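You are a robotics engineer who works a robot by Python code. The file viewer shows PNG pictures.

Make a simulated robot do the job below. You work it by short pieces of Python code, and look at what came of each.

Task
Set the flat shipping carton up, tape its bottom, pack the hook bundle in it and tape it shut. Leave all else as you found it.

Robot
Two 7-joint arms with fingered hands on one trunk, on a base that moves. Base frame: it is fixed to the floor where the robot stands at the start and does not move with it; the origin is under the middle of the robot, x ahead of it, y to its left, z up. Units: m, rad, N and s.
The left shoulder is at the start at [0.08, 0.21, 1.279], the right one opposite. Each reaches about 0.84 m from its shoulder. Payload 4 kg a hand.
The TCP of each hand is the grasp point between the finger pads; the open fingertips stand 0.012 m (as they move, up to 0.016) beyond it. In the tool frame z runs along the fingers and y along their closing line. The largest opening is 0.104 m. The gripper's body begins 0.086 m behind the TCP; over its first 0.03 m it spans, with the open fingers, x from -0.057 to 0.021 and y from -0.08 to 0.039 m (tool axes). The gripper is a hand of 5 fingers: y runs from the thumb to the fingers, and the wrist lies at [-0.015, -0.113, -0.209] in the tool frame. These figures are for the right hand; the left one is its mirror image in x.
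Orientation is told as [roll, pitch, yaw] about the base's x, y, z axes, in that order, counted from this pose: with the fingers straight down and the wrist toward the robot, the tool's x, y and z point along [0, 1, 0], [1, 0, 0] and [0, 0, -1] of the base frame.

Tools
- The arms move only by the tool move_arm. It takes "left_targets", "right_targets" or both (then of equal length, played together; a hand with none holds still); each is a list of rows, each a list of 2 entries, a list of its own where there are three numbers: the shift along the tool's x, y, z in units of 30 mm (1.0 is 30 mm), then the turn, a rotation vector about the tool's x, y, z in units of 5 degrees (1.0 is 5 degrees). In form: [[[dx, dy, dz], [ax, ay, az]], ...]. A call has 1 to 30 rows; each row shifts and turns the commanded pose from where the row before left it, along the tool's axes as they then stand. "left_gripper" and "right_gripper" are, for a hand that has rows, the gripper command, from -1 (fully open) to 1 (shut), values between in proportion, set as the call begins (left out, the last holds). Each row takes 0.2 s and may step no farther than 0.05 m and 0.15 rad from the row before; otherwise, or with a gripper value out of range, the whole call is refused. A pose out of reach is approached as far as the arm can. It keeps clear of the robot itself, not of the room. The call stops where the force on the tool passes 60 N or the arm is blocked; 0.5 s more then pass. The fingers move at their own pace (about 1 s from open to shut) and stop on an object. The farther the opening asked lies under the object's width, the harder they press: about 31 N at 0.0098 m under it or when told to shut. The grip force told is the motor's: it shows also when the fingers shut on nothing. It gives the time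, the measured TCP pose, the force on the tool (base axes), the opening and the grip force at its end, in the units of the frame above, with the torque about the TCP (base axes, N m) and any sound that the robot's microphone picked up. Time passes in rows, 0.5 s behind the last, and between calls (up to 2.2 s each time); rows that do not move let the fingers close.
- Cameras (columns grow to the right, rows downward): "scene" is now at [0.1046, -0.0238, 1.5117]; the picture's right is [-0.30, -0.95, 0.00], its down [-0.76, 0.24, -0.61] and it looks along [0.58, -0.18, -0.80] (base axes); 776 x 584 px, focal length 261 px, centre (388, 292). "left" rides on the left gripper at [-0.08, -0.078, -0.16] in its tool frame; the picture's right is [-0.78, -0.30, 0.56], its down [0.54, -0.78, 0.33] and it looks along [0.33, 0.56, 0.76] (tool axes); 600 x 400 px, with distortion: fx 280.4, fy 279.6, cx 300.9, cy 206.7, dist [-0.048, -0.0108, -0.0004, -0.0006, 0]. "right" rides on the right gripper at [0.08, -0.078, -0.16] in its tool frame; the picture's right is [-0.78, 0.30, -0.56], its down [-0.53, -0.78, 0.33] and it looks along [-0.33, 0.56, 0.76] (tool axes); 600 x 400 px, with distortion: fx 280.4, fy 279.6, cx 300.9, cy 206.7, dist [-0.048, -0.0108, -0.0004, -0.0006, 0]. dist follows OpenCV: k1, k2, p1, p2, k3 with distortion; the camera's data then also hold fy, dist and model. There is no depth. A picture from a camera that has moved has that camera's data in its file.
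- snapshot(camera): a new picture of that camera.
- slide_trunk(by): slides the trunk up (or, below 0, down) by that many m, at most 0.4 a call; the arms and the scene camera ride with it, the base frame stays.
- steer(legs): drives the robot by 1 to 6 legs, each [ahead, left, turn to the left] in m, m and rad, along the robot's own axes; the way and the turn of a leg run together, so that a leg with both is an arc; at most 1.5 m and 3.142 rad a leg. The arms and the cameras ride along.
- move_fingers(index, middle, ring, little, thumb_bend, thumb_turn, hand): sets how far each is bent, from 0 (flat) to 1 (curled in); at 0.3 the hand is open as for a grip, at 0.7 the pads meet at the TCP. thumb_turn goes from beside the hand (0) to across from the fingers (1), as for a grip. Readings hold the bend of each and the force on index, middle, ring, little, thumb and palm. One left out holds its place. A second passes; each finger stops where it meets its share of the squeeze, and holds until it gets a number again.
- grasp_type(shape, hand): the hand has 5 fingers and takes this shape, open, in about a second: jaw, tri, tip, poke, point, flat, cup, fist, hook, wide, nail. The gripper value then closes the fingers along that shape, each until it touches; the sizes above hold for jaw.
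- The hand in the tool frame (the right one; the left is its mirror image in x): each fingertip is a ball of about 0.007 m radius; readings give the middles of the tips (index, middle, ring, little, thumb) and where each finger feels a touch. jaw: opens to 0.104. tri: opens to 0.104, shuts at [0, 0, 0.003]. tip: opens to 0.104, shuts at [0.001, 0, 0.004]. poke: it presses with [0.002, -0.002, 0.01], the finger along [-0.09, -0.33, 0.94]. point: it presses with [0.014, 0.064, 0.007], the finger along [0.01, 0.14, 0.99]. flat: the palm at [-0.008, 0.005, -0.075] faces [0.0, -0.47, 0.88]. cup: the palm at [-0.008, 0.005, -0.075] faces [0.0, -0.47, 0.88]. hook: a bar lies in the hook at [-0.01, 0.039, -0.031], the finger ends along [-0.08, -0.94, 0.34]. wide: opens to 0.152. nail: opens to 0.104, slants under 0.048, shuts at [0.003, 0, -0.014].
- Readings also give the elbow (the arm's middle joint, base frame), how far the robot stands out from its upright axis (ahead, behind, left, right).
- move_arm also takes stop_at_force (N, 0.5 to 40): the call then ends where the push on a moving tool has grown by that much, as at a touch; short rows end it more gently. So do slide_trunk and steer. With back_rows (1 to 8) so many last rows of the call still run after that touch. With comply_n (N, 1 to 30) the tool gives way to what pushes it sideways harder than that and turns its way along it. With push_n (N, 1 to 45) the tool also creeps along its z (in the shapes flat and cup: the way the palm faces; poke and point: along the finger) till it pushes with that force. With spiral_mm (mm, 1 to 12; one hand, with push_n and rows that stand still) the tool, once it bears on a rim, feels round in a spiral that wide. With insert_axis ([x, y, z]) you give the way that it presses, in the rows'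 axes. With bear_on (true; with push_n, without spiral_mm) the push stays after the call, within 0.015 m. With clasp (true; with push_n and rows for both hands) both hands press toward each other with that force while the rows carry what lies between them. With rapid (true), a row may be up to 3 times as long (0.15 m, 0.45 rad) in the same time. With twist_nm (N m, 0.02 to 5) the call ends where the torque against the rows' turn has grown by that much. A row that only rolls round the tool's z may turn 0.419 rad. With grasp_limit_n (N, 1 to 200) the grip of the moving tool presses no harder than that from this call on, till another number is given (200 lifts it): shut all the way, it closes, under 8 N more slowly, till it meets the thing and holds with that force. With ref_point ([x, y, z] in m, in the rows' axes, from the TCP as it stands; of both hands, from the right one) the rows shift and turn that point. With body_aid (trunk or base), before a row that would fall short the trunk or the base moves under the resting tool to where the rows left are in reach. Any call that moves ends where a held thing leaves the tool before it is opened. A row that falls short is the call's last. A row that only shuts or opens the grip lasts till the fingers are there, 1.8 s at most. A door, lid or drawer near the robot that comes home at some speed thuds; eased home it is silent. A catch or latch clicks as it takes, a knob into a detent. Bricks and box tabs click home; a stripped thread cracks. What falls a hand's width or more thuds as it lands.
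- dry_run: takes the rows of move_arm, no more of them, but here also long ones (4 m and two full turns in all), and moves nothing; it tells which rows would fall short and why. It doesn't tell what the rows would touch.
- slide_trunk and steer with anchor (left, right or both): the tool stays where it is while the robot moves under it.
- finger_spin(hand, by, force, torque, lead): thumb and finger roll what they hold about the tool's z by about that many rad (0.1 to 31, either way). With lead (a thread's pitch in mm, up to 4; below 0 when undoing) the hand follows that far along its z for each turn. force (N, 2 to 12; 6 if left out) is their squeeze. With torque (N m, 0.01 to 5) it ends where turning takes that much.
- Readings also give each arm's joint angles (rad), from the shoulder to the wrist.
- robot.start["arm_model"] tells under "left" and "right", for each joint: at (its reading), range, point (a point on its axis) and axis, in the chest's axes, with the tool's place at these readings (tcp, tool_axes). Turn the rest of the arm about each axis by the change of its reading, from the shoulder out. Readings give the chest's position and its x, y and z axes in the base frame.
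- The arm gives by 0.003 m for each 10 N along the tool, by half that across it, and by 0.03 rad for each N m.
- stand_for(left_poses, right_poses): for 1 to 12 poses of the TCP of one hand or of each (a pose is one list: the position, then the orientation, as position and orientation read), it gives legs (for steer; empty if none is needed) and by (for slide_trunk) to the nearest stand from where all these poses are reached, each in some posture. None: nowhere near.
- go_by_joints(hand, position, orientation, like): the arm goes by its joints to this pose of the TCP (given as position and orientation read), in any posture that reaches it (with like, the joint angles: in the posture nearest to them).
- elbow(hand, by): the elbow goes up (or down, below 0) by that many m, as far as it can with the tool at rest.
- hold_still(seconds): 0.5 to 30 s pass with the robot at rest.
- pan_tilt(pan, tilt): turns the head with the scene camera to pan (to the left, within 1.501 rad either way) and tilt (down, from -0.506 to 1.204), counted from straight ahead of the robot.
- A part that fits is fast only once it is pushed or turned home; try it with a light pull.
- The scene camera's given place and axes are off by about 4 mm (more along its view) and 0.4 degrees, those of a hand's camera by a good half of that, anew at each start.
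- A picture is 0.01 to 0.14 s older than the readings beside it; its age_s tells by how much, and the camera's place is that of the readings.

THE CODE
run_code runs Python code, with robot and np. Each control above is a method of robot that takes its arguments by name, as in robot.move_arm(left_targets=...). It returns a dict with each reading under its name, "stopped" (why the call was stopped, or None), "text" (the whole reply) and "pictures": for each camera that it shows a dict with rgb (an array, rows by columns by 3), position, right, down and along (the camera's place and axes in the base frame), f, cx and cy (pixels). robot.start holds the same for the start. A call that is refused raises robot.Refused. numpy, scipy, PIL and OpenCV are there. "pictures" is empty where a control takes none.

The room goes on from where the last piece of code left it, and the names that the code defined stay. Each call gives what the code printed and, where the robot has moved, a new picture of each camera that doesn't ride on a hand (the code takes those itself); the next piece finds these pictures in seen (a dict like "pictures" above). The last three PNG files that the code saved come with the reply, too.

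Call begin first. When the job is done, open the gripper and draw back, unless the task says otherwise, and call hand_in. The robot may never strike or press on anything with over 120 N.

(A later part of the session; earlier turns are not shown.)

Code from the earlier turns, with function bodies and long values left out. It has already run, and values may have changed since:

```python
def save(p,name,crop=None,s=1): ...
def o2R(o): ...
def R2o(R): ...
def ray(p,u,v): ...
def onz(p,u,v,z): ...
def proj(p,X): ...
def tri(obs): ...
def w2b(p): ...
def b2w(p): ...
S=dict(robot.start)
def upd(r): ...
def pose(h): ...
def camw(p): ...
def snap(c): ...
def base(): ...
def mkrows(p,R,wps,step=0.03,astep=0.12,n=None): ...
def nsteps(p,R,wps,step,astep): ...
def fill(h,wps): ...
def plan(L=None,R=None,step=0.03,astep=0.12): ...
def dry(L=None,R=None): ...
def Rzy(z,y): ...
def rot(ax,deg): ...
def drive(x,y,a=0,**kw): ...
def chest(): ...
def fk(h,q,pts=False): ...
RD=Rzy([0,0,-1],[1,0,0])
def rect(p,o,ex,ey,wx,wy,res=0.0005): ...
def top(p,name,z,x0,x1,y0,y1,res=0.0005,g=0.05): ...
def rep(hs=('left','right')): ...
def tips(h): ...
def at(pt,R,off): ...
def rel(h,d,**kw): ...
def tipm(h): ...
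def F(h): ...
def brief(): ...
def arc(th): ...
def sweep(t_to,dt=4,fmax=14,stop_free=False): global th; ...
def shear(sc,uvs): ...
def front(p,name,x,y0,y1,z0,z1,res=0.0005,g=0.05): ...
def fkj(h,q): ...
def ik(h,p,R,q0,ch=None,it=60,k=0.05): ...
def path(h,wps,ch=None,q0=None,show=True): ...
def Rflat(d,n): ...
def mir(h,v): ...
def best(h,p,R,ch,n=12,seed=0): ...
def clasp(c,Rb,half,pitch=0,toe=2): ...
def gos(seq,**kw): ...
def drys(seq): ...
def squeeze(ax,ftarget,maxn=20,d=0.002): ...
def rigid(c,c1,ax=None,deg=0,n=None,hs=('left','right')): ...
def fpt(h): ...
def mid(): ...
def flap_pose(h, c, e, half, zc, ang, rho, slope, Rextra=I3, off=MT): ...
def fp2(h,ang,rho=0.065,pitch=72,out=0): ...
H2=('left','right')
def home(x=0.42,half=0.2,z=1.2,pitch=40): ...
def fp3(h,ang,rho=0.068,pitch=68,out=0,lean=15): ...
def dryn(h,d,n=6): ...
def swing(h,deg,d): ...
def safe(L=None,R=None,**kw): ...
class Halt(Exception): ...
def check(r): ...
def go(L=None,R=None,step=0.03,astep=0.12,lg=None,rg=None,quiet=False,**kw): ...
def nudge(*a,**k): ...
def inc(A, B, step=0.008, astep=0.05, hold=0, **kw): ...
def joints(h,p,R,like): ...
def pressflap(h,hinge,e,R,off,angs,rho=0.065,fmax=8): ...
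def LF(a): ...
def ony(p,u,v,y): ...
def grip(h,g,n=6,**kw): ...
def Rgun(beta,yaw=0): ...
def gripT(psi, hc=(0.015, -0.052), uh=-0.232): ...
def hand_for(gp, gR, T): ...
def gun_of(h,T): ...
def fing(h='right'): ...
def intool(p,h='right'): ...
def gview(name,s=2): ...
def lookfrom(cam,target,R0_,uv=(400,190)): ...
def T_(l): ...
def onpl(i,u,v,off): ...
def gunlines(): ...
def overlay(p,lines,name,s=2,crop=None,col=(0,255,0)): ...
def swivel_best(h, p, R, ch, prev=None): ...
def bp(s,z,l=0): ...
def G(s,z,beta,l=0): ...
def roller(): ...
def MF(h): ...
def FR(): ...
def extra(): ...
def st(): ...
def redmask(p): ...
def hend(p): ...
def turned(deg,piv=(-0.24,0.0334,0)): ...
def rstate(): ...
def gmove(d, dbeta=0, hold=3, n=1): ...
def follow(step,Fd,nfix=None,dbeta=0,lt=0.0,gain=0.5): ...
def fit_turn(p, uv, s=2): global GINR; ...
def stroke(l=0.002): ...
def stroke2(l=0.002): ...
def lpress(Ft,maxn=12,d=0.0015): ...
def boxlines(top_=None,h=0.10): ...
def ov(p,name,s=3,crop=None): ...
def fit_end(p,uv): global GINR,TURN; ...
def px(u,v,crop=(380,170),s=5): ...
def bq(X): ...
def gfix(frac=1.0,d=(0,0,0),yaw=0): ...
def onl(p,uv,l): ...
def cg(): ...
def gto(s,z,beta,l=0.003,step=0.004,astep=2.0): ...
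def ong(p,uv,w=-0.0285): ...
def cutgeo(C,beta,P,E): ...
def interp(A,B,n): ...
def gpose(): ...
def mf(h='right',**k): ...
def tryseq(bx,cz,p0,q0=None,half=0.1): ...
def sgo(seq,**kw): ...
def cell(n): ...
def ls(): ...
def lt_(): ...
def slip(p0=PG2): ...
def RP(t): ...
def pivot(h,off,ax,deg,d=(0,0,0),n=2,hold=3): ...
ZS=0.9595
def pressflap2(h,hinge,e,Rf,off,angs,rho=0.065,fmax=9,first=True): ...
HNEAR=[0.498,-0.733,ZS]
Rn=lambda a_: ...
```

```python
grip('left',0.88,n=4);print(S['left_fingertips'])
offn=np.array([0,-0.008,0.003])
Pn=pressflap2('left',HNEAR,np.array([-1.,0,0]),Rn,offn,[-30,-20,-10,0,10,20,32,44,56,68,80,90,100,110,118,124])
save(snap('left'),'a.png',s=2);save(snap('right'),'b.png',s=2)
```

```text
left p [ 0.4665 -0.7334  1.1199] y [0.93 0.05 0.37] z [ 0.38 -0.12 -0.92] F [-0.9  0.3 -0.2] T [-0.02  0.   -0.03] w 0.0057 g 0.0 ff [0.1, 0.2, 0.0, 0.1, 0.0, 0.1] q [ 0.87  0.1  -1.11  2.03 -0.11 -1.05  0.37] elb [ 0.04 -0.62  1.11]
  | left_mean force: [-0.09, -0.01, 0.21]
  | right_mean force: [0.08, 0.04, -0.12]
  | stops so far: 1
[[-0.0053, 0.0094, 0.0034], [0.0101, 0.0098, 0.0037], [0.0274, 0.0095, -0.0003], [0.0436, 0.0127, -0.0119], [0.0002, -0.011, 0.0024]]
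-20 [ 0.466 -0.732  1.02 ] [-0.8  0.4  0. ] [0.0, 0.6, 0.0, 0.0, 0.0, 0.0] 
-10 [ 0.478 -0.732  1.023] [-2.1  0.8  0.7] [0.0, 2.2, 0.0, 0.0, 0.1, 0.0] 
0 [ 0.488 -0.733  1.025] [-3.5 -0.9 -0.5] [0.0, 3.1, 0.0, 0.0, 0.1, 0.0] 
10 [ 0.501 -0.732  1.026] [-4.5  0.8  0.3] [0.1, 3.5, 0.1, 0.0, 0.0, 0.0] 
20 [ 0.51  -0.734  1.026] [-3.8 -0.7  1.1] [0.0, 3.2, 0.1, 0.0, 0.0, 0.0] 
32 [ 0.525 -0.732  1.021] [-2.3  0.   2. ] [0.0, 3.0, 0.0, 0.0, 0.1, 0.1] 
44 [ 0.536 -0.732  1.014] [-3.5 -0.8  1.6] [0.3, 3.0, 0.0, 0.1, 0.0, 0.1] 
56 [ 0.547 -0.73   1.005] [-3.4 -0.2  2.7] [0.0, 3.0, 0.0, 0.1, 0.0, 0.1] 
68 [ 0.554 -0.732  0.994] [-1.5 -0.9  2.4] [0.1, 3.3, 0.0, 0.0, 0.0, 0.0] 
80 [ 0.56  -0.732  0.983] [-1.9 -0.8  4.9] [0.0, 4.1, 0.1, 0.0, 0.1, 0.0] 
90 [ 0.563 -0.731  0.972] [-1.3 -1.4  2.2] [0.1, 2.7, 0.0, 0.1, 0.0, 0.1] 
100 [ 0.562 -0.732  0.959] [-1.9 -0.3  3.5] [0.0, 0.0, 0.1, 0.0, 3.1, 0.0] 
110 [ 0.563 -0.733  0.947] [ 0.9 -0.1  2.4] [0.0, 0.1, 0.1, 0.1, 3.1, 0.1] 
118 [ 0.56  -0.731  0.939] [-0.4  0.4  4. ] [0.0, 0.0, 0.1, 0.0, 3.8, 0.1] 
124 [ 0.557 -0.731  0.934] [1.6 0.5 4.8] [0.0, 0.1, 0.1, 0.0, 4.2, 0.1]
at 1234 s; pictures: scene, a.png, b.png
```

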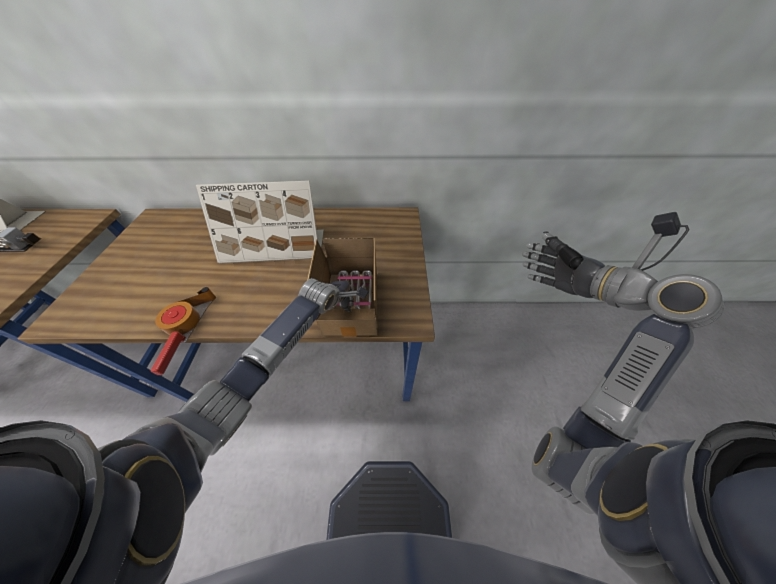

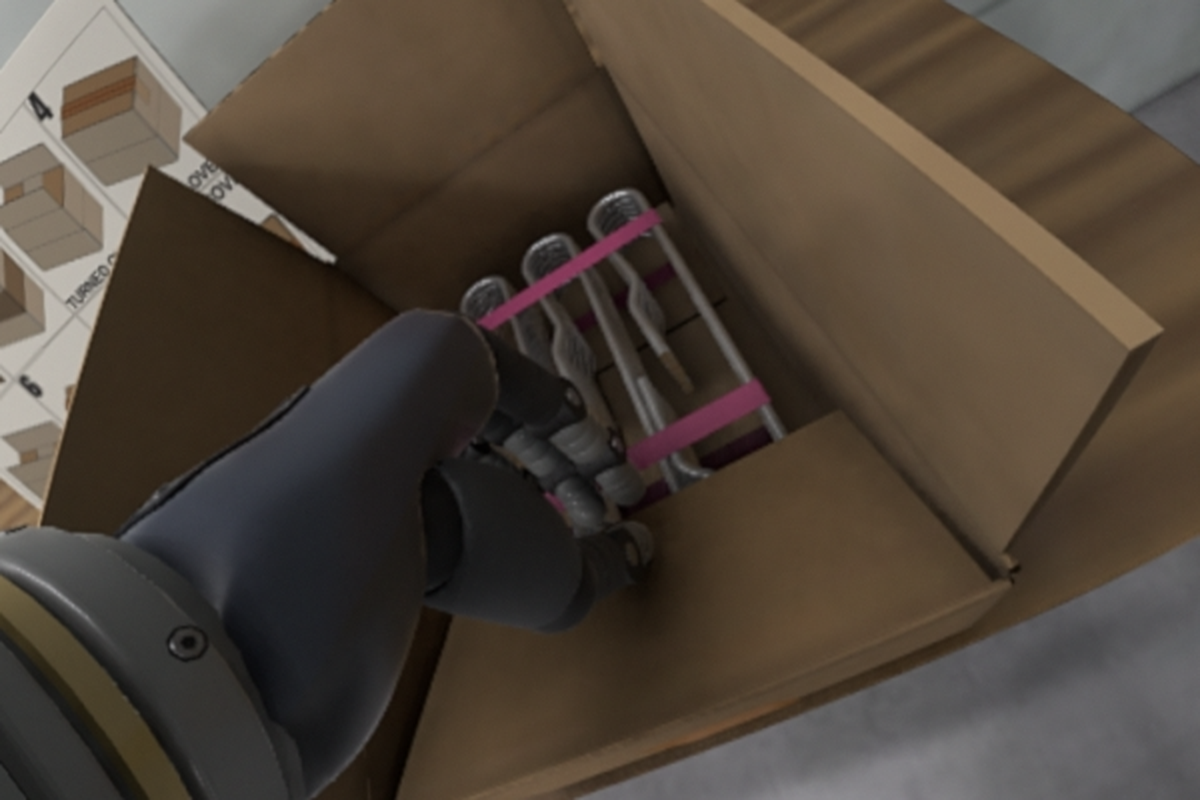

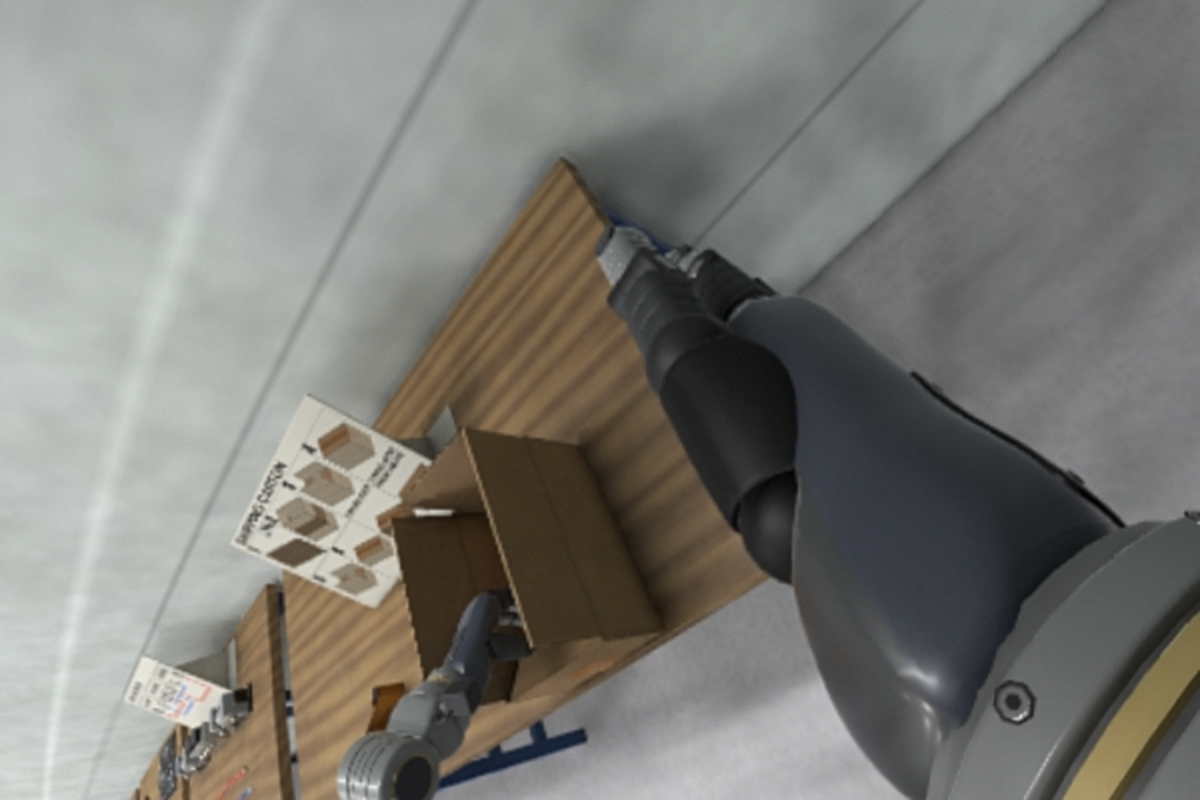

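```python
inc(Pn(124),Pn(127),step=0.004,hold=2);print(MF('left').round(1))
upd(robot.hold_still(seconds=3));print(MF('left').round(1))
pressflap2('left',HNEAR,np.array([-1.,0,0]),Rn,offn,[127,118,110,103,97,91,85,78],first=False)
p,R=pose('left');go(L=[(p+[0.0,0,0.13],R)],step=0.02,quiet=True)
save(snap('left'),'a.png',s=2)
Rf=lambda a_: rot('x',-8)@rot('y',18*np.clip((80-a_)/80,0,1))@RD
HFAR=[0.767,-0.727,ZS];offf=np.array([0.003,0.008,0.004])
Pf=pressflap2('left',HFAR,np.array([1.,0,0]),Rf,offf,[0],first=None)
for bx in(0.14,0.2):
    print(bx);path('left',[(Pf(-35)['left'][0]+[0,0,0.09],Pf(-35)['left'][1])]+[Pf(a_)['left'] for a_ in(-35,0,40,80,124)],ch=[bx,-0.83,1.405,0])
```

```text
[ 2.1 -0.1  8.5]
[5.  0.2 8.5]
118 [ 0.559 -0.731  0.937] [2.  0.7 1.5] [0.1, 0.1, 0.1, 0.0, 2.4, 0.0] 
110 [ 0.562 -0.732  0.946] [ 0.2 -0.7  1.1] [0.0, 0.0, 0.1, 0.1, 1.1, 0.0] 
103 [ 0.562 -0.732  0.956] [ 1.2 -0.6  0.2] [0.1, 0.0, 0.0, 0.1, 1.0, 0.1] 
97 [ 0.564 -0.733  0.961] [ 0.1 -0.3 -0.5] [0.1, 0.0, 0.1, 0.0, 0.1, 0.0] 
91 [ 0.565 -0.732  0.968] [ 0.2 -0.6 -0.1] [0.0, 0.1, 0.0, 0.0, 0.1, 0.0] 
85 [ 0.563 -0.732  0.974] [ 0.4 -0.9  0.1] [0.0, 0.0, 0.1, 0.1, 0.1, 0.0] 
78 [ 0.56  -0.733  0.982] [ 0.1 -0.2  0. ] [0.0, 0.1, 0.0, 0.1, 0.1, 0.1] 
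0.14
l q [ 0.16  1.23 -0.93  0.68  0.87 -1.31  0.4 ] err 0.000 margin 0.65 j4 elb [ 0.49 -0.56  1.29] wr [ 0.76 -0.68  1.33]
l q [ 0.1   1.12 -0.94  0.51  0.85 -1.1   0.32] err 0.000 margin 0.47 j4 elb [ 0.48 -0.58  1.27] wr [ 0.76 -0.68  1.24]
l q [ 0.25  1.05 -1.04  0.84  0.83 -1.21  0.47] err 0.000 margin 0.80 j6 elb [ 0.46 -0.54  1.25] wr [ 0.73 -0.68  1.26]
l q [ 0.47  0.86 -1.17  1.25  0.6  -1.17  0.67] err 0.000 margin 0.84 j6 elb [ 0.41 -0.5   1.2 ] wr [ 0.65 -0.68  1.24]
l q [ 0.6   0.58 -1.2   1.42  0.26 -1.04  0.69] err 0.000 margin 0.97 j6 elb [ 0.34 -0.51  1.15] wr [ 0.58 -0.69  1.19]
l q [ 0.54  0.51 -1.12  1.27  0.2  -0.9   0.64] err 0.000 margin 1.11 j6 elb [ 0.33 -0.53  1.14] wr [ 0.59 -0.69  1.14]
0.2
l q [ 0.36  1.15 -1.12  1.09  0.92 -1.38  0.6 ] err 0.000 margin 0.63 j6 elb [ 0.52 -0.51  1.27] wr [ 0.76 -0.68  1.33]
l q [ 0.34  1.02 -1.18  0.96  0.86 -1.18  0.56] err 0.000 margin 0.83 j6 elb [ 0.51 -0.52  1.24] wr [ 0.76 -0.68  1.24]
l q [ 0.46  1.01 -1.27  1.19  0.85 -1.25  0.67] err 0.000 margin 0.75 j6 elb [ 0.49 -0.49  1.24] wr [ 0.73 -0.68  1.26]
l q [ 0.66  0.81 -1.38  1.52  0.55 -1.23  0.8 ] err 0.000 margin 0.78 j6 elb [ 0.44 -0.47  1.2 ] wr [ 0.65 -0.68  1.24]
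l q [ 0.86  0.42 -1.4   1.64  0.15 -1.1   0.68] err 0.000 margin 0.90 j6 elb [ 0.34 -0.52  1.13] wr [ 0.58 -0.69  1.19]
l q [ 0.78  0.27 -1.22  1.49  0.07 -0.96  0.54] err 0.000 margin 1.05 j6 elb [ 0.32 -0.55  1.11] wr [ 0.59 -0.69  1.14]
at 1247 s; pictures: scene, a.png
```

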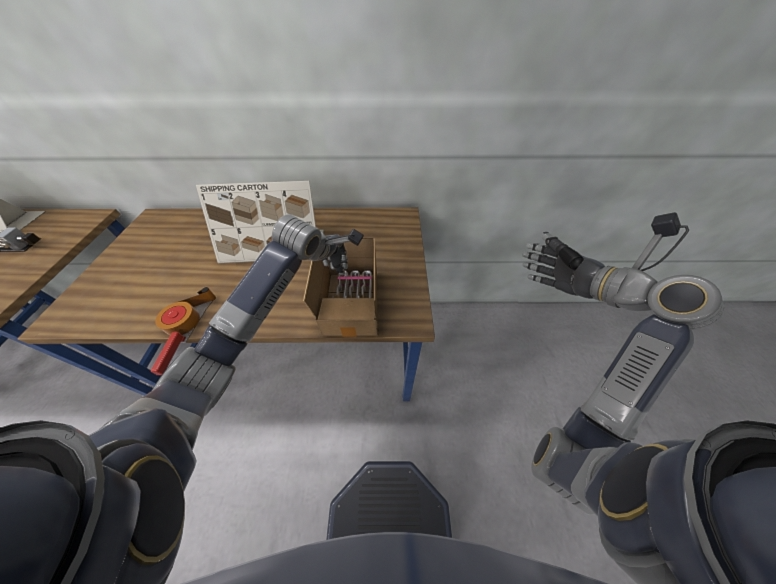

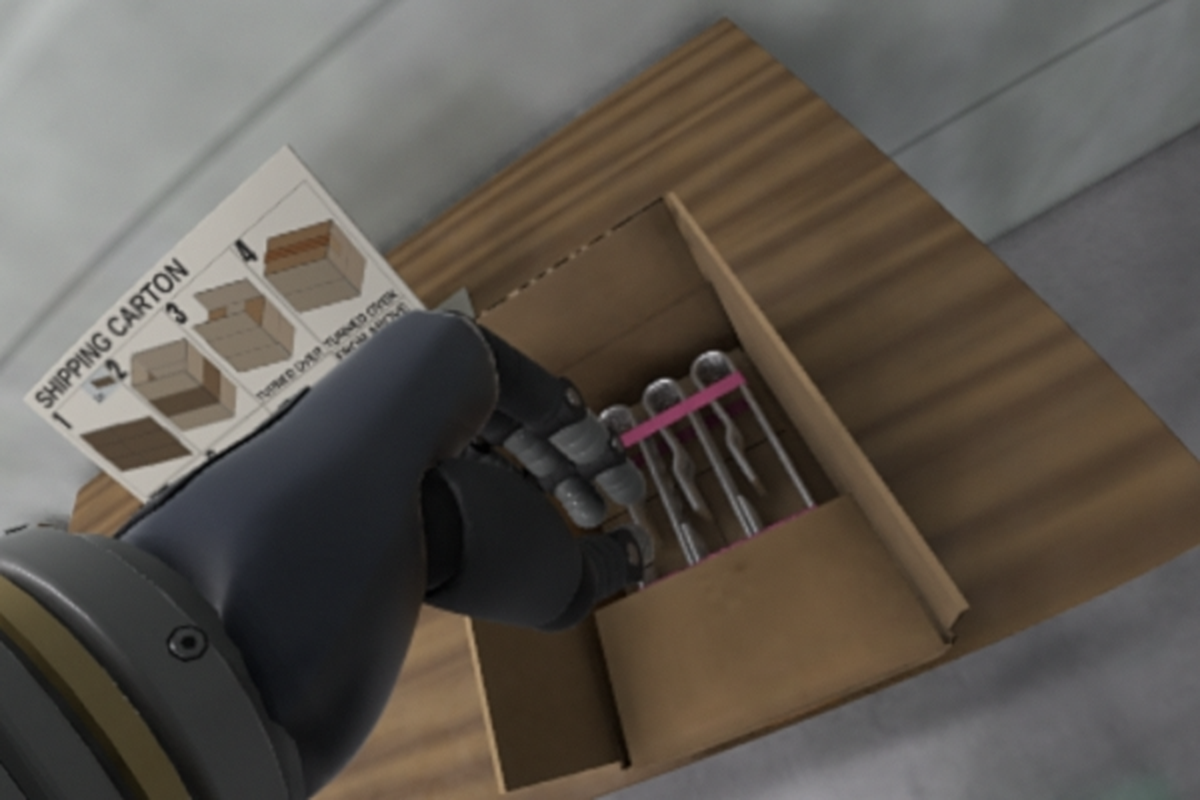

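```python
drive(0.15,-0.83,0)
A=(Pf(-35)['left'][0]+[0,0,0.09],Pf(-35)['left'][1])
safe(L=[A],quiet=True)
r=dry(L=[Pf(a_)['left'] for a_ in(-35,0,40,80,124)]);assert 'every row is in reach' in r['text']
offf=np.array([0.003,0.009,0.004])
Pf=pressflap2('left',HFAR,np.array([1.,0,0]),Rf,offf,[-35,-24,-12,0,10,20,32,44,56,68,80,90,100,110,118,124])
save(snap('left'),'a.png',s=2)
```

```text
base [ 0.1511 -0.8296 -0.005 ] None
every row is in reach
left fingertips at the last pose, as now bent (base frame): [[0.5, -0.891, 0.929], [0.504, -0.875, 0.927], [0.508, -0.859, 0.929], [0.515, -0.843, 0.938], [0.481, -0.88, 0.929]]
-24 [ 0.802 -0.725  1.015] [ 1.1  0.6 -0.1] [0.0, 0.1, 0.0, 0.0, 0.7, 0.1] 
-12 [ 0.789 -0.726  1.02 ] [ 2.6 -0.1 -0.7] [0.0, 0.0, 0.0, 0.0, 2.3, 0.1] 
0 [ 0.777 -0.724  1.023] [ 3.9 -0.4  0.5] [0.0, 0.1, 0.1, 0.0, 3.6, 0.0] 
10 [ 0.766 -0.726  1.027] [5.1 0.3 0.8] [0.0, 0.0, 0.1, 0.0, 3.8, 0.1] 
20 [ 0.753 -0.724  1.022] [ 3.8 -0.2  1.3] [0.1, 0.0, 0.0, 0.0, 3.4, 0.1] 
32 [ 0.74  -0.725  1.02 ] [2.3 0.5 2. ] [0.0, 0.0, 0.1, 0.1, 3.5, 0.0] 
44 [ 0.729 -0.725  1.013] [ 2.4 -0.1  2.5] [0.0, 0.1, 0.0, 0.0, 3.1, 0.0] 
56 [ 0.718 -0.727  1.003] [2.  1.3 1.6] [0.0, 0.1, 0.0, 0.0, 2.2, 0.0] 
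68 [ 0.71  -0.725  0.991] [ 1.5 -1.5  3.1] [0.1, 0.2, 0.1, 0.0, 2.6, 0.0] 
80 [ 0.704 -0.724  0.979] [ 0.7 -0.6  1.2] [0.0, 1.8, 0.0, 0.0, 0.5, 0.1] 
90 [ 0.702 -0.726  0.969] [0.5 0.7 2.5] [0.2, 2.9, 0.1, 0.0, 0.0, 0.0] 
100 [ 0.7   -0.725  0.956] [ 1.1 -0.3  2.8] [0.0, 2.8, 0.0, 0.0, 0.0, 0.0] 
110 [ 0.702 -0.725  0.945] [ 0.6 -0.6  3.5] [0.4, 2.5, 0.0, 0.0, 0.1, 0.0] 
118 [ 0.704 -0.725  0.937] [-0.4  0.3  3.2] [0.0, 3.1, 0.1, 0.1, 0.0, 0.1] 
124 [ 0.707 -0.724  0.931] [-0.9  0.1  4.8] [0.1, 4.0, 0.1, 0.0, 0.0, 0.0]
at 1269 s; pictures: scene, a.png
```

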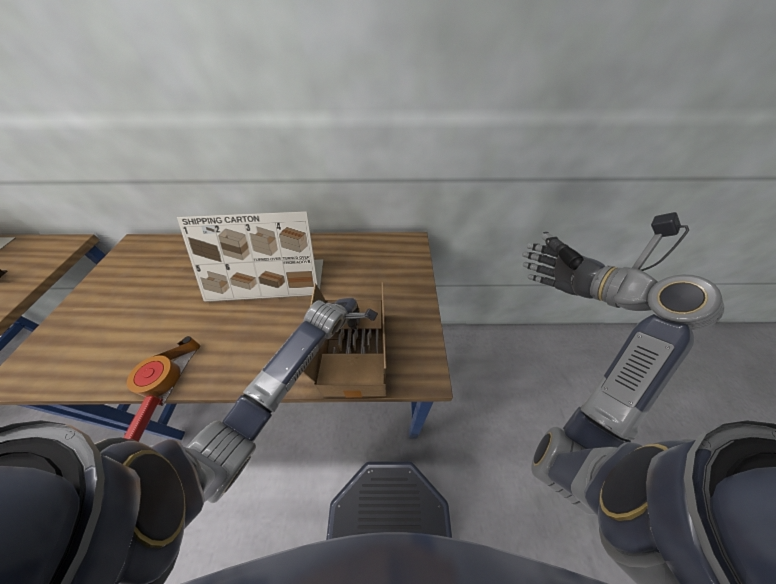

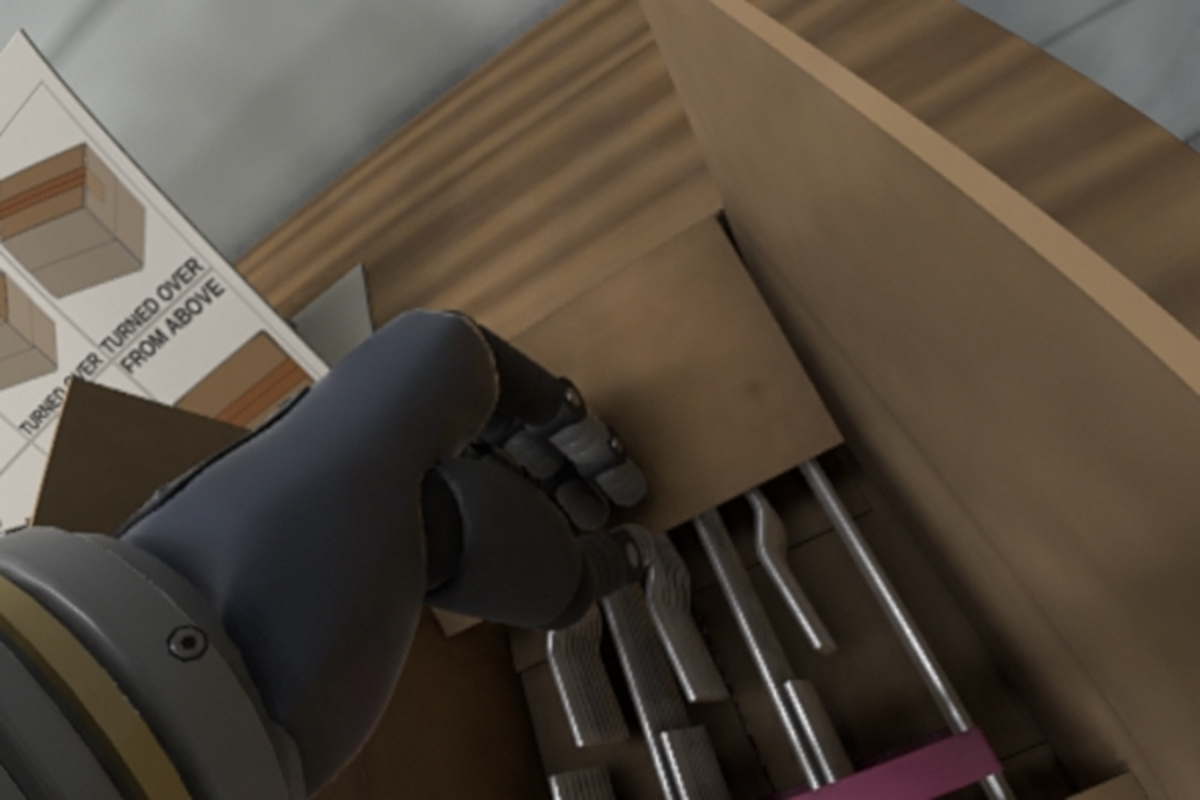

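```python
inc(Pf(124),Pf(126),step=0.004,hold=2);print(MF('left').round(1))
upd(robot.hold_still(seconds=3));print(MF('left').round(1))
pressflap2('left',HFAR,np.array([1.,0,0]),Rf,offf,[126,118,110,103,97,91,85,78],first=False)
p,R=pose('left');go(L=[(p+[-0.01,0,0.14],R)],step=0.02,quiet=True)
save(snap('left'),'a.png',s=2)
safe(L=[(np.array([0.66,-0.56,1.19]),rot('z',-20)@RD)],quiet=True)
upd(robot.grasp_type(shape='flat',hand='left'))
drive(0.08,-0.728,0)
ps=snap('scene');top(ps,'b.png',0.962,0.45,0.82,-0.88,-0.57,res=0.0004)
cB=np.array([0.6325,-0.728,0]);Rb=rot('z',1.9);ex,ey=Rb[:,0],Rb[:,1];ZC=0.9625
for h in H2: path(h,[fp3(h,a_,pitch=62) for a_ in(-25,0,45,90,105)])
rep()
```

```text
[-1.9  0.4  4.9]
[-3.6  0.6  4.9]
118 [ 0.705 -0.726  0.935] [-0.3  0.   1.2] [0.1, 1.6, 0.0, 0.0, 0.0, 0.0] 
110 [ 0.703 -0.725  0.945] [-1.  -0.4  0.8] [0.0, 0.7, 0.1, 0.0, 0.0, 0.1] 
103 [ 0.701 -0.725  0.952] [ 0.4 -0.2 -0.5] [0.1, 0.5, 0.1, 0.1, 0.0, 0.0] 
97 [ 0.701 -0.726  0.959] [0.3 0.6 0.2] [0.0, 0.2, 0.1, 0.0, 0.0, 0.0] 
91 [ 0.701 -0.724  0.966] [ 0.3  0.4 -0.3] [0.1, 0.0, 0.0, 0.0, 0.0, 0.0] 
85 [ 0.702 -0.726  0.972] [-0.1 -0.5  1.1] [0.0, 0.1, 0.0, 0.0, 0.0, 0.0] 
78 [ 0.704 -0.726  0.98 ] [0.1 0.5 0.6] [0.0, 0.0, 0.1, 0.1, 0.0, 0.1] 
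base [ 0.0851 -0.7276 -0.008 ] None
l q [ 0.67  0.34 -0.68  1.68  0.84 -1.35  1.68] err 0.000 margin 0.66 j6 elb [ 0.22 -0.45  1.12] wr [ 0.5  -0.48  1.24]
l q [ 0.63  0.37 -0.75  1.7   0.81 -1.31  1.79] err 0.000 margin 0.69 j6 elb [ 0.23 -0.45  1.12] wr [ 0.5  -0.51  1.25]
l q [ 0.46  0.35 -0.73  1.66  0.72 -1.22  1.88] err 0.000 margin 0.79 j6 elb [ 0.24 -0.47  1.12] wr [ 0.5  -0.56  1.24]
l q [ 0.34  0.29 -0.66  1.55  0.67 -1.08  1.83] err 0.000 margin 0.93 j6 elb [ 0.23 -0.48  1.11] wr [ 0.5  -0.58  1.19]
l q [ 0.29  0.27 -0.6   1.5   0.67 -1.04  1.78] err 0.000 margin 0.96 j6 elb [ 0.22 -0.49  1.11] wr [ 0.5  -0.58  1.18]
r q [ 0.6   0.4  -0.61  1.59  0.91 -1.38  1.6 ] err 0.000 margin 0.62 j6 elb [ 0.24 -1.    1.12] wr [ 0.51 -0.98  1.24]
r q [ 0.62  0.44 -0.75  1.63  0.91 -1.33  1.72] err 0.000 margin 0.68 j6 elb [ 0.24 -1.01  1.13] wr [ 0.51 -0.96  1.25]
r q [ 0.5   0.42 -0.78  1.61  0.82 -1.22  1.81] err 0.000 margin 0.78 j6 elb [ 0.25 -1.    1.13] wr [ 0.51 -0.91  1.24]
r q [ 0.4   0.35 -0.74  1.5   0.77 -1.09  1.76] err 0.000 margin 0.92 j6 elb [ 0.24 -0.98  1.12] wr [ 0.51 -0.88  1.19]
r q [ 0.37  0.32 -0.7   1.46  0.77 -1.06  1.7 ] err 0.000 margin 0.95 j6 elb [ 0.23 -0.98  1.12] wr [ 0.51 -0.88  1.18]
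left p [ 0.589  -0.4582  1.1898] y [ 0.94 -0.34  0.  ] z [ 0. -0. -1.] F [ 0.5  0.  -0.2] T [-0.04  0.02  0.02] w 0.0 g 0.1 ff [0.0, 0.1, 0.0, 0.0, 0.1, 0.0] q [ 0.98  0.85 -0.85  1.81  0.86 -1.62 -0.06] elb [ 0.27 -0.33  1.2 ]
right p [ 0.5732 -0.9912  1.2652] y [ 0.79 -0.41 -0.46] z [ 0.36  0.91 -0.2 ] F [ 0.2  0.1 -0.4] T [-0.01  0.01  0.02] w 0.0001 g 0.0 ff [0.0, 0.0, 0.0, 0.1, 0.0, 0.0] q [ 0.84  0.44 -0.19  1.91  1.09 -1.62  1.12] elb [ 0.23 -1.03  1.12]
  | stops so far: 1
at 1285 s; pictures: scene, a.png, b.png
```

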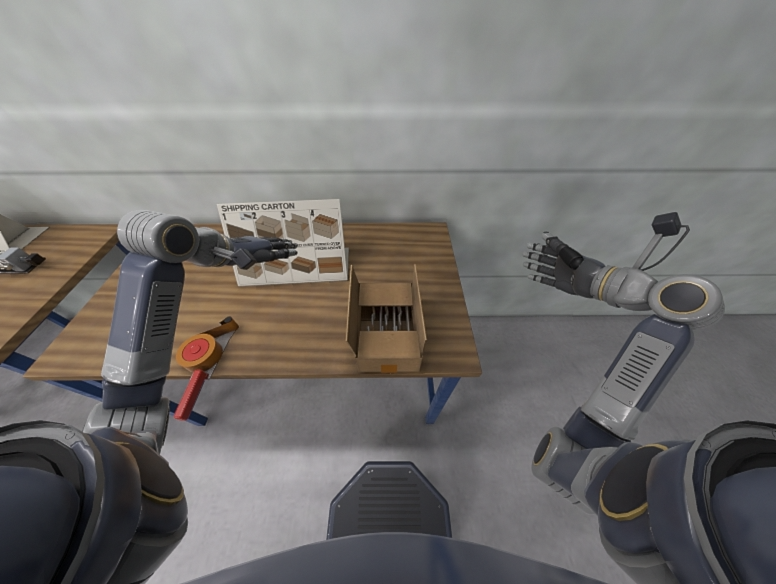

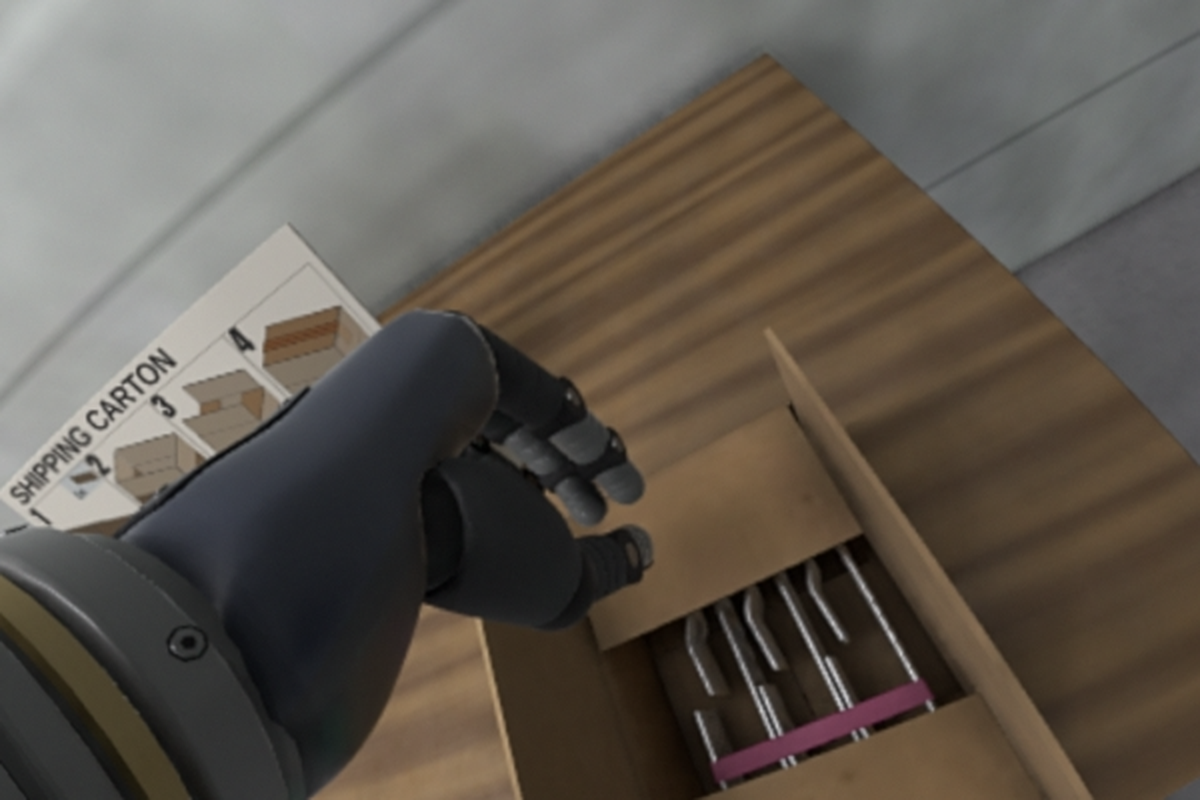

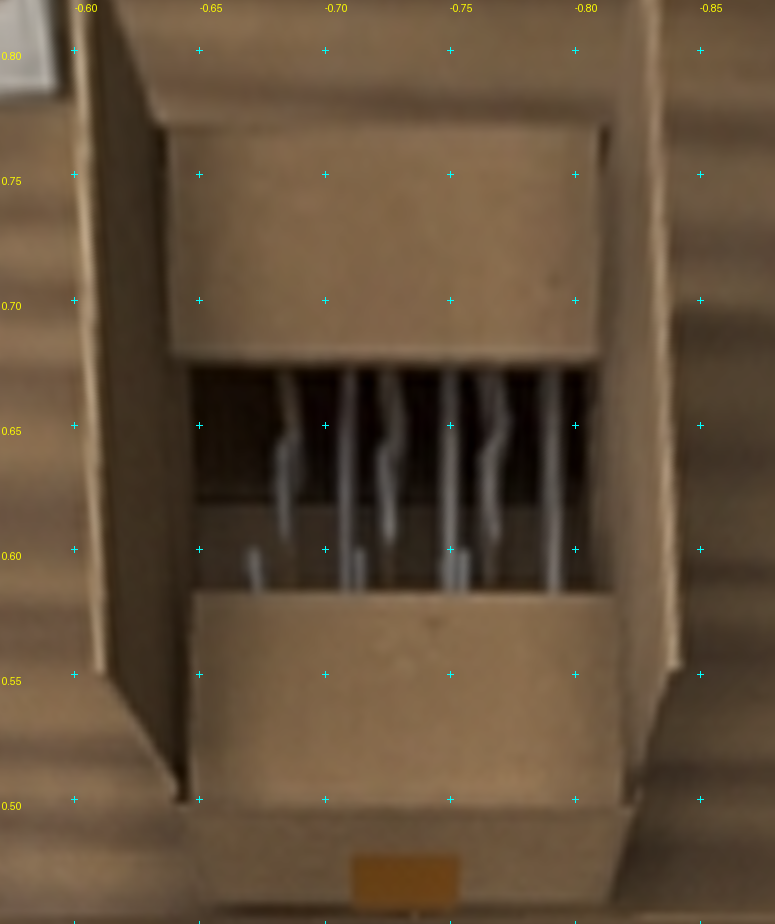

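```python
cB=np.array([0.633,-0.728,0])
A={h:fp3(h,-25,pitch=62) for h in H2};A2={h:(A[h][0]+[0,0,0.08]+ey*(0.03 if h=='left' else -0.03),A[h][1]) for h in H2}
r=safe(L=interp(pose('left'),A2['left'],3),R=interp(pose('right'),A2['right'],3))
assert r is not None
r=dry(L=[LF(a_)['left'] for a_ in(-25,0,45,90)],R=[LF(a_)['right'] for a_ in(-25,0,45,90)]);assert 'every row is in reach' in r['text']
gos(A,step=0.015,quiet=True);gos(A,quiet=True);brief()
angs=[-25,-16,-8,0,8,16,24,32,40,50,60,70,78,84,88]
for a0,a1 in zip(angs[:-1],angs[1:]):
    inc(LF(a0),LF(a1),step=0.005,hold=1);print(a1,end=' ');brief()
    if max(np.linalg.norm(F(h)) for h in H2)>12:break
save(snap('scene'),'a.png',crop=(290,220,490,400),s=5)
```

```text
left p [ 0.6088 -0.6181  1.1946] y [ 0.4   0.27 -0.88] z [ 0.26 -0.95 -0.17] F [ 0.   0.3 -0.5] T [-0.02  0.03 -0.02] w 0.0 g 0.1 ff [0.0, 0.1, 0.0, 0.1, 0.0, 0.0] q [ 0.59  0.48 -0.48  1.79  0.9  -1.6   1.79] elb [ 0.26 -0.45  1.13]
right p [ 0.6158 -0.8427  1.1947] y [ 0.42 -0.24 -0.87] z [ 0.19  0.97 -0.18] F [-0.3  0.3  0.1] T [ 0.    0.   -0.04] w 0.0001 g 0.0 ff [0.0, 0.1, 0.0, 0.0, 0.0, 0.0] q [ 0.48  0.52 -0.36  1.7   0.92 -1.64  1.7 ] elb [ 0.28 -1.01  1.14]
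  | stops so far: 1
every row is in reach
left fingertips at the last pose, as now bent (base frame): [[0.455, -0.844, 0.991], [0.44, -0.845, 0.971], [0.416, -0.841, 0.969], [0.386, -0.83, 0.981], [0.462, -0.829, 1.042]]
right fingertips at the last pose, as now bent (base frame): [[0.443, -0.897, 0.991], [0.43, -0.889, 0.971], [0.406, -0.883, 0.969], [0.375, -0.879, 0.98], [0.444, -0.913, 1.042]]
L [ 0.6339 -0.6006  1.0254] [0.2 0.5 0.9] [0.1, 0.0, 0.0, 0.0, 0.0, 0.0] R [ 0.6434 -0.8549  1.0263] [0.4 0.1 0. ] [0.0, 0.0, 0.1, 0.0, 0.1, 0.1] 
-16 L [ 0.6344 -0.611   1.0318] [-0.7 -0.2 -0.1] [0.0, 0.0, 0.0, 0.0, 0.0, 0.0] R [ 0.6426 -0.8464  1.0315] [ 0.3 -0.2 -0.1] [0.0, 0.0, 0.0, 0.1, 0.0, 0.1] 
-8 L [ 0.6337 -0.6163  1.0338] [ 0.1  1.5 -0.3] [0.0, 0.6, 0.2, 0.1, 0.0, 0.0] R [ 0.6427 -0.8373  1.0343] [-0.3 -0.5  0.2] [0.0, 0.0, 0.1, 0.1, 0.1, 0.1] 
0 L [ 0.6345 -0.6244  1.0355] [-1.2  2.4 -0.7] [0.0, 0.9, 1.8, 0.0, 0.0, 0.0] R [ 0.6418 -0.8279  1.0377] [ 0.1 -0.2 -0.6] [0.1, 0.1, 0.0, 0.0, 0.0, 0.1] 
8 L [ 0.6346 -0.6326  1.0372] [-0.2  3.7 -1.8] [0.0, 1.7, 1.7, 0.0, 0.0, 0.0] R [ 0.6417 -0.8203  1.0389] [-0.1 -1.9 -0.1] [0.0, 1.0, 0.8, 0.0, 0.0, 0.1] 
16 L [ 0.6356 -0.6412  1.0357] [-1.   5.6 -0.6] [0.1, 2.0, 3.1, 0.1, 0.0, 0.0] R [ 0.6415 -0.814   1.0372] [-0.5 -4.   0.5] [0.1, 3.5, 1.0, 0.0, 0.0, 0.1] 
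24 L [ 0.6347 -0.6485  1.0348] [-0.2  6.9 -0.5] [0.0, 2.8, 3.4, 0.1, 0.1, 0.0] R [ 0.6408 -0.8059  1.036 ] [-1.  -6.   1.4] [0.0, 0.0, 6.1, 0.0, 0.0, 0.1] 
32 L [ 0.636  -0.6575  1.031 ] [-0.7  7.   0.6] [0.0, 2.2, 4.8, 0.0, 0.0, 0.0] R [ 0.6401 -0.7981  1.0347] [-0.4 -6.1  2.7] [0.1, 4.0, 3.0, 0.0, 0.0, 0.0] 
40 L [ 0.637  -0.6643  1.0272] [-1.   6.6  1.4] [0.1, 2.4, 4.2, 0.0, 0.0, 0.0] R [ 0.6406 -0.7877  1.0292] [-0.7 -6.5  2.2] [0.0, 2.1, 4.8, 0.1, 0.0, 0.1] 
50 L [ 0.6367 -0.6758  1.0216] [-0.2  6.4  3. ] [0.1, 0.7, 6.0, 0.0, 0.0, 0.1] R [ 0.6412 -0.7778  1.0226] [-1.5 -6.5  3.3] [0.0, 0.8, 6.2, 0.0, 0.0, 0.0] 
60 L [ 0.6373 -0.6858  1.0138] [0.3 5.9 4.1] [0.0, 0.0, 6.0, 0.0, 0.1, 0.0] R [ 0.6412 -0.7725  1.0147] [ 0.3 -5.3  3.7] [0.0, 0.0, 6.6, 0.1, 0.0, 0.1] 
70 L [ 0.6389 -0.6947  1.0026] [0.3 3.1 3.4] [0.0, 0.1, 4.7, 0.0, 0.0, 0.0] R [ 0.6422 -0.7613  1.006 ] [-0.1 -3.5  4.8] [0.0, 0.0, 5.7, 0.1, 0.0, 0.0] 
78 L [ 0.6375 -0.6994  0.9953] [0.5 0.9 4.7] [0.1, 0.1, 4.8, 0.0, 0.0, 0.1] R [ 0.6408 -0.7557  0.996 ] [ 0.5 -1.7  5.5] [0.0, 0.1, 5.3, 0.1, 0.0, 0.1] 
84 L [ 0.637  -0.7018  0.9867] [-0.3  1.1  5.3] [0.1, 0.0, 4.5, 0.0, 0.0, 0.0] R [ 0.6408 -0.7549  0.9881] [ 0.8 -1.4  4.6] [0.0, 0.0, 5.1, 0.0, 0.0, 0.0] 
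88 L [ 0.6376 -0.7025  0.9826] [-0.2  1.8  4.2] [0.1, 0.0, 4.0, 0.0, 0.0, 0.0] R [ 0.6413 -0.753   0.9847] [ 0.7 -1.7  5.3] [0.1, 0.0, 4.8, 0.1, 0.2, 0.1]
at 1308 s; pictures: scene, a.png
```

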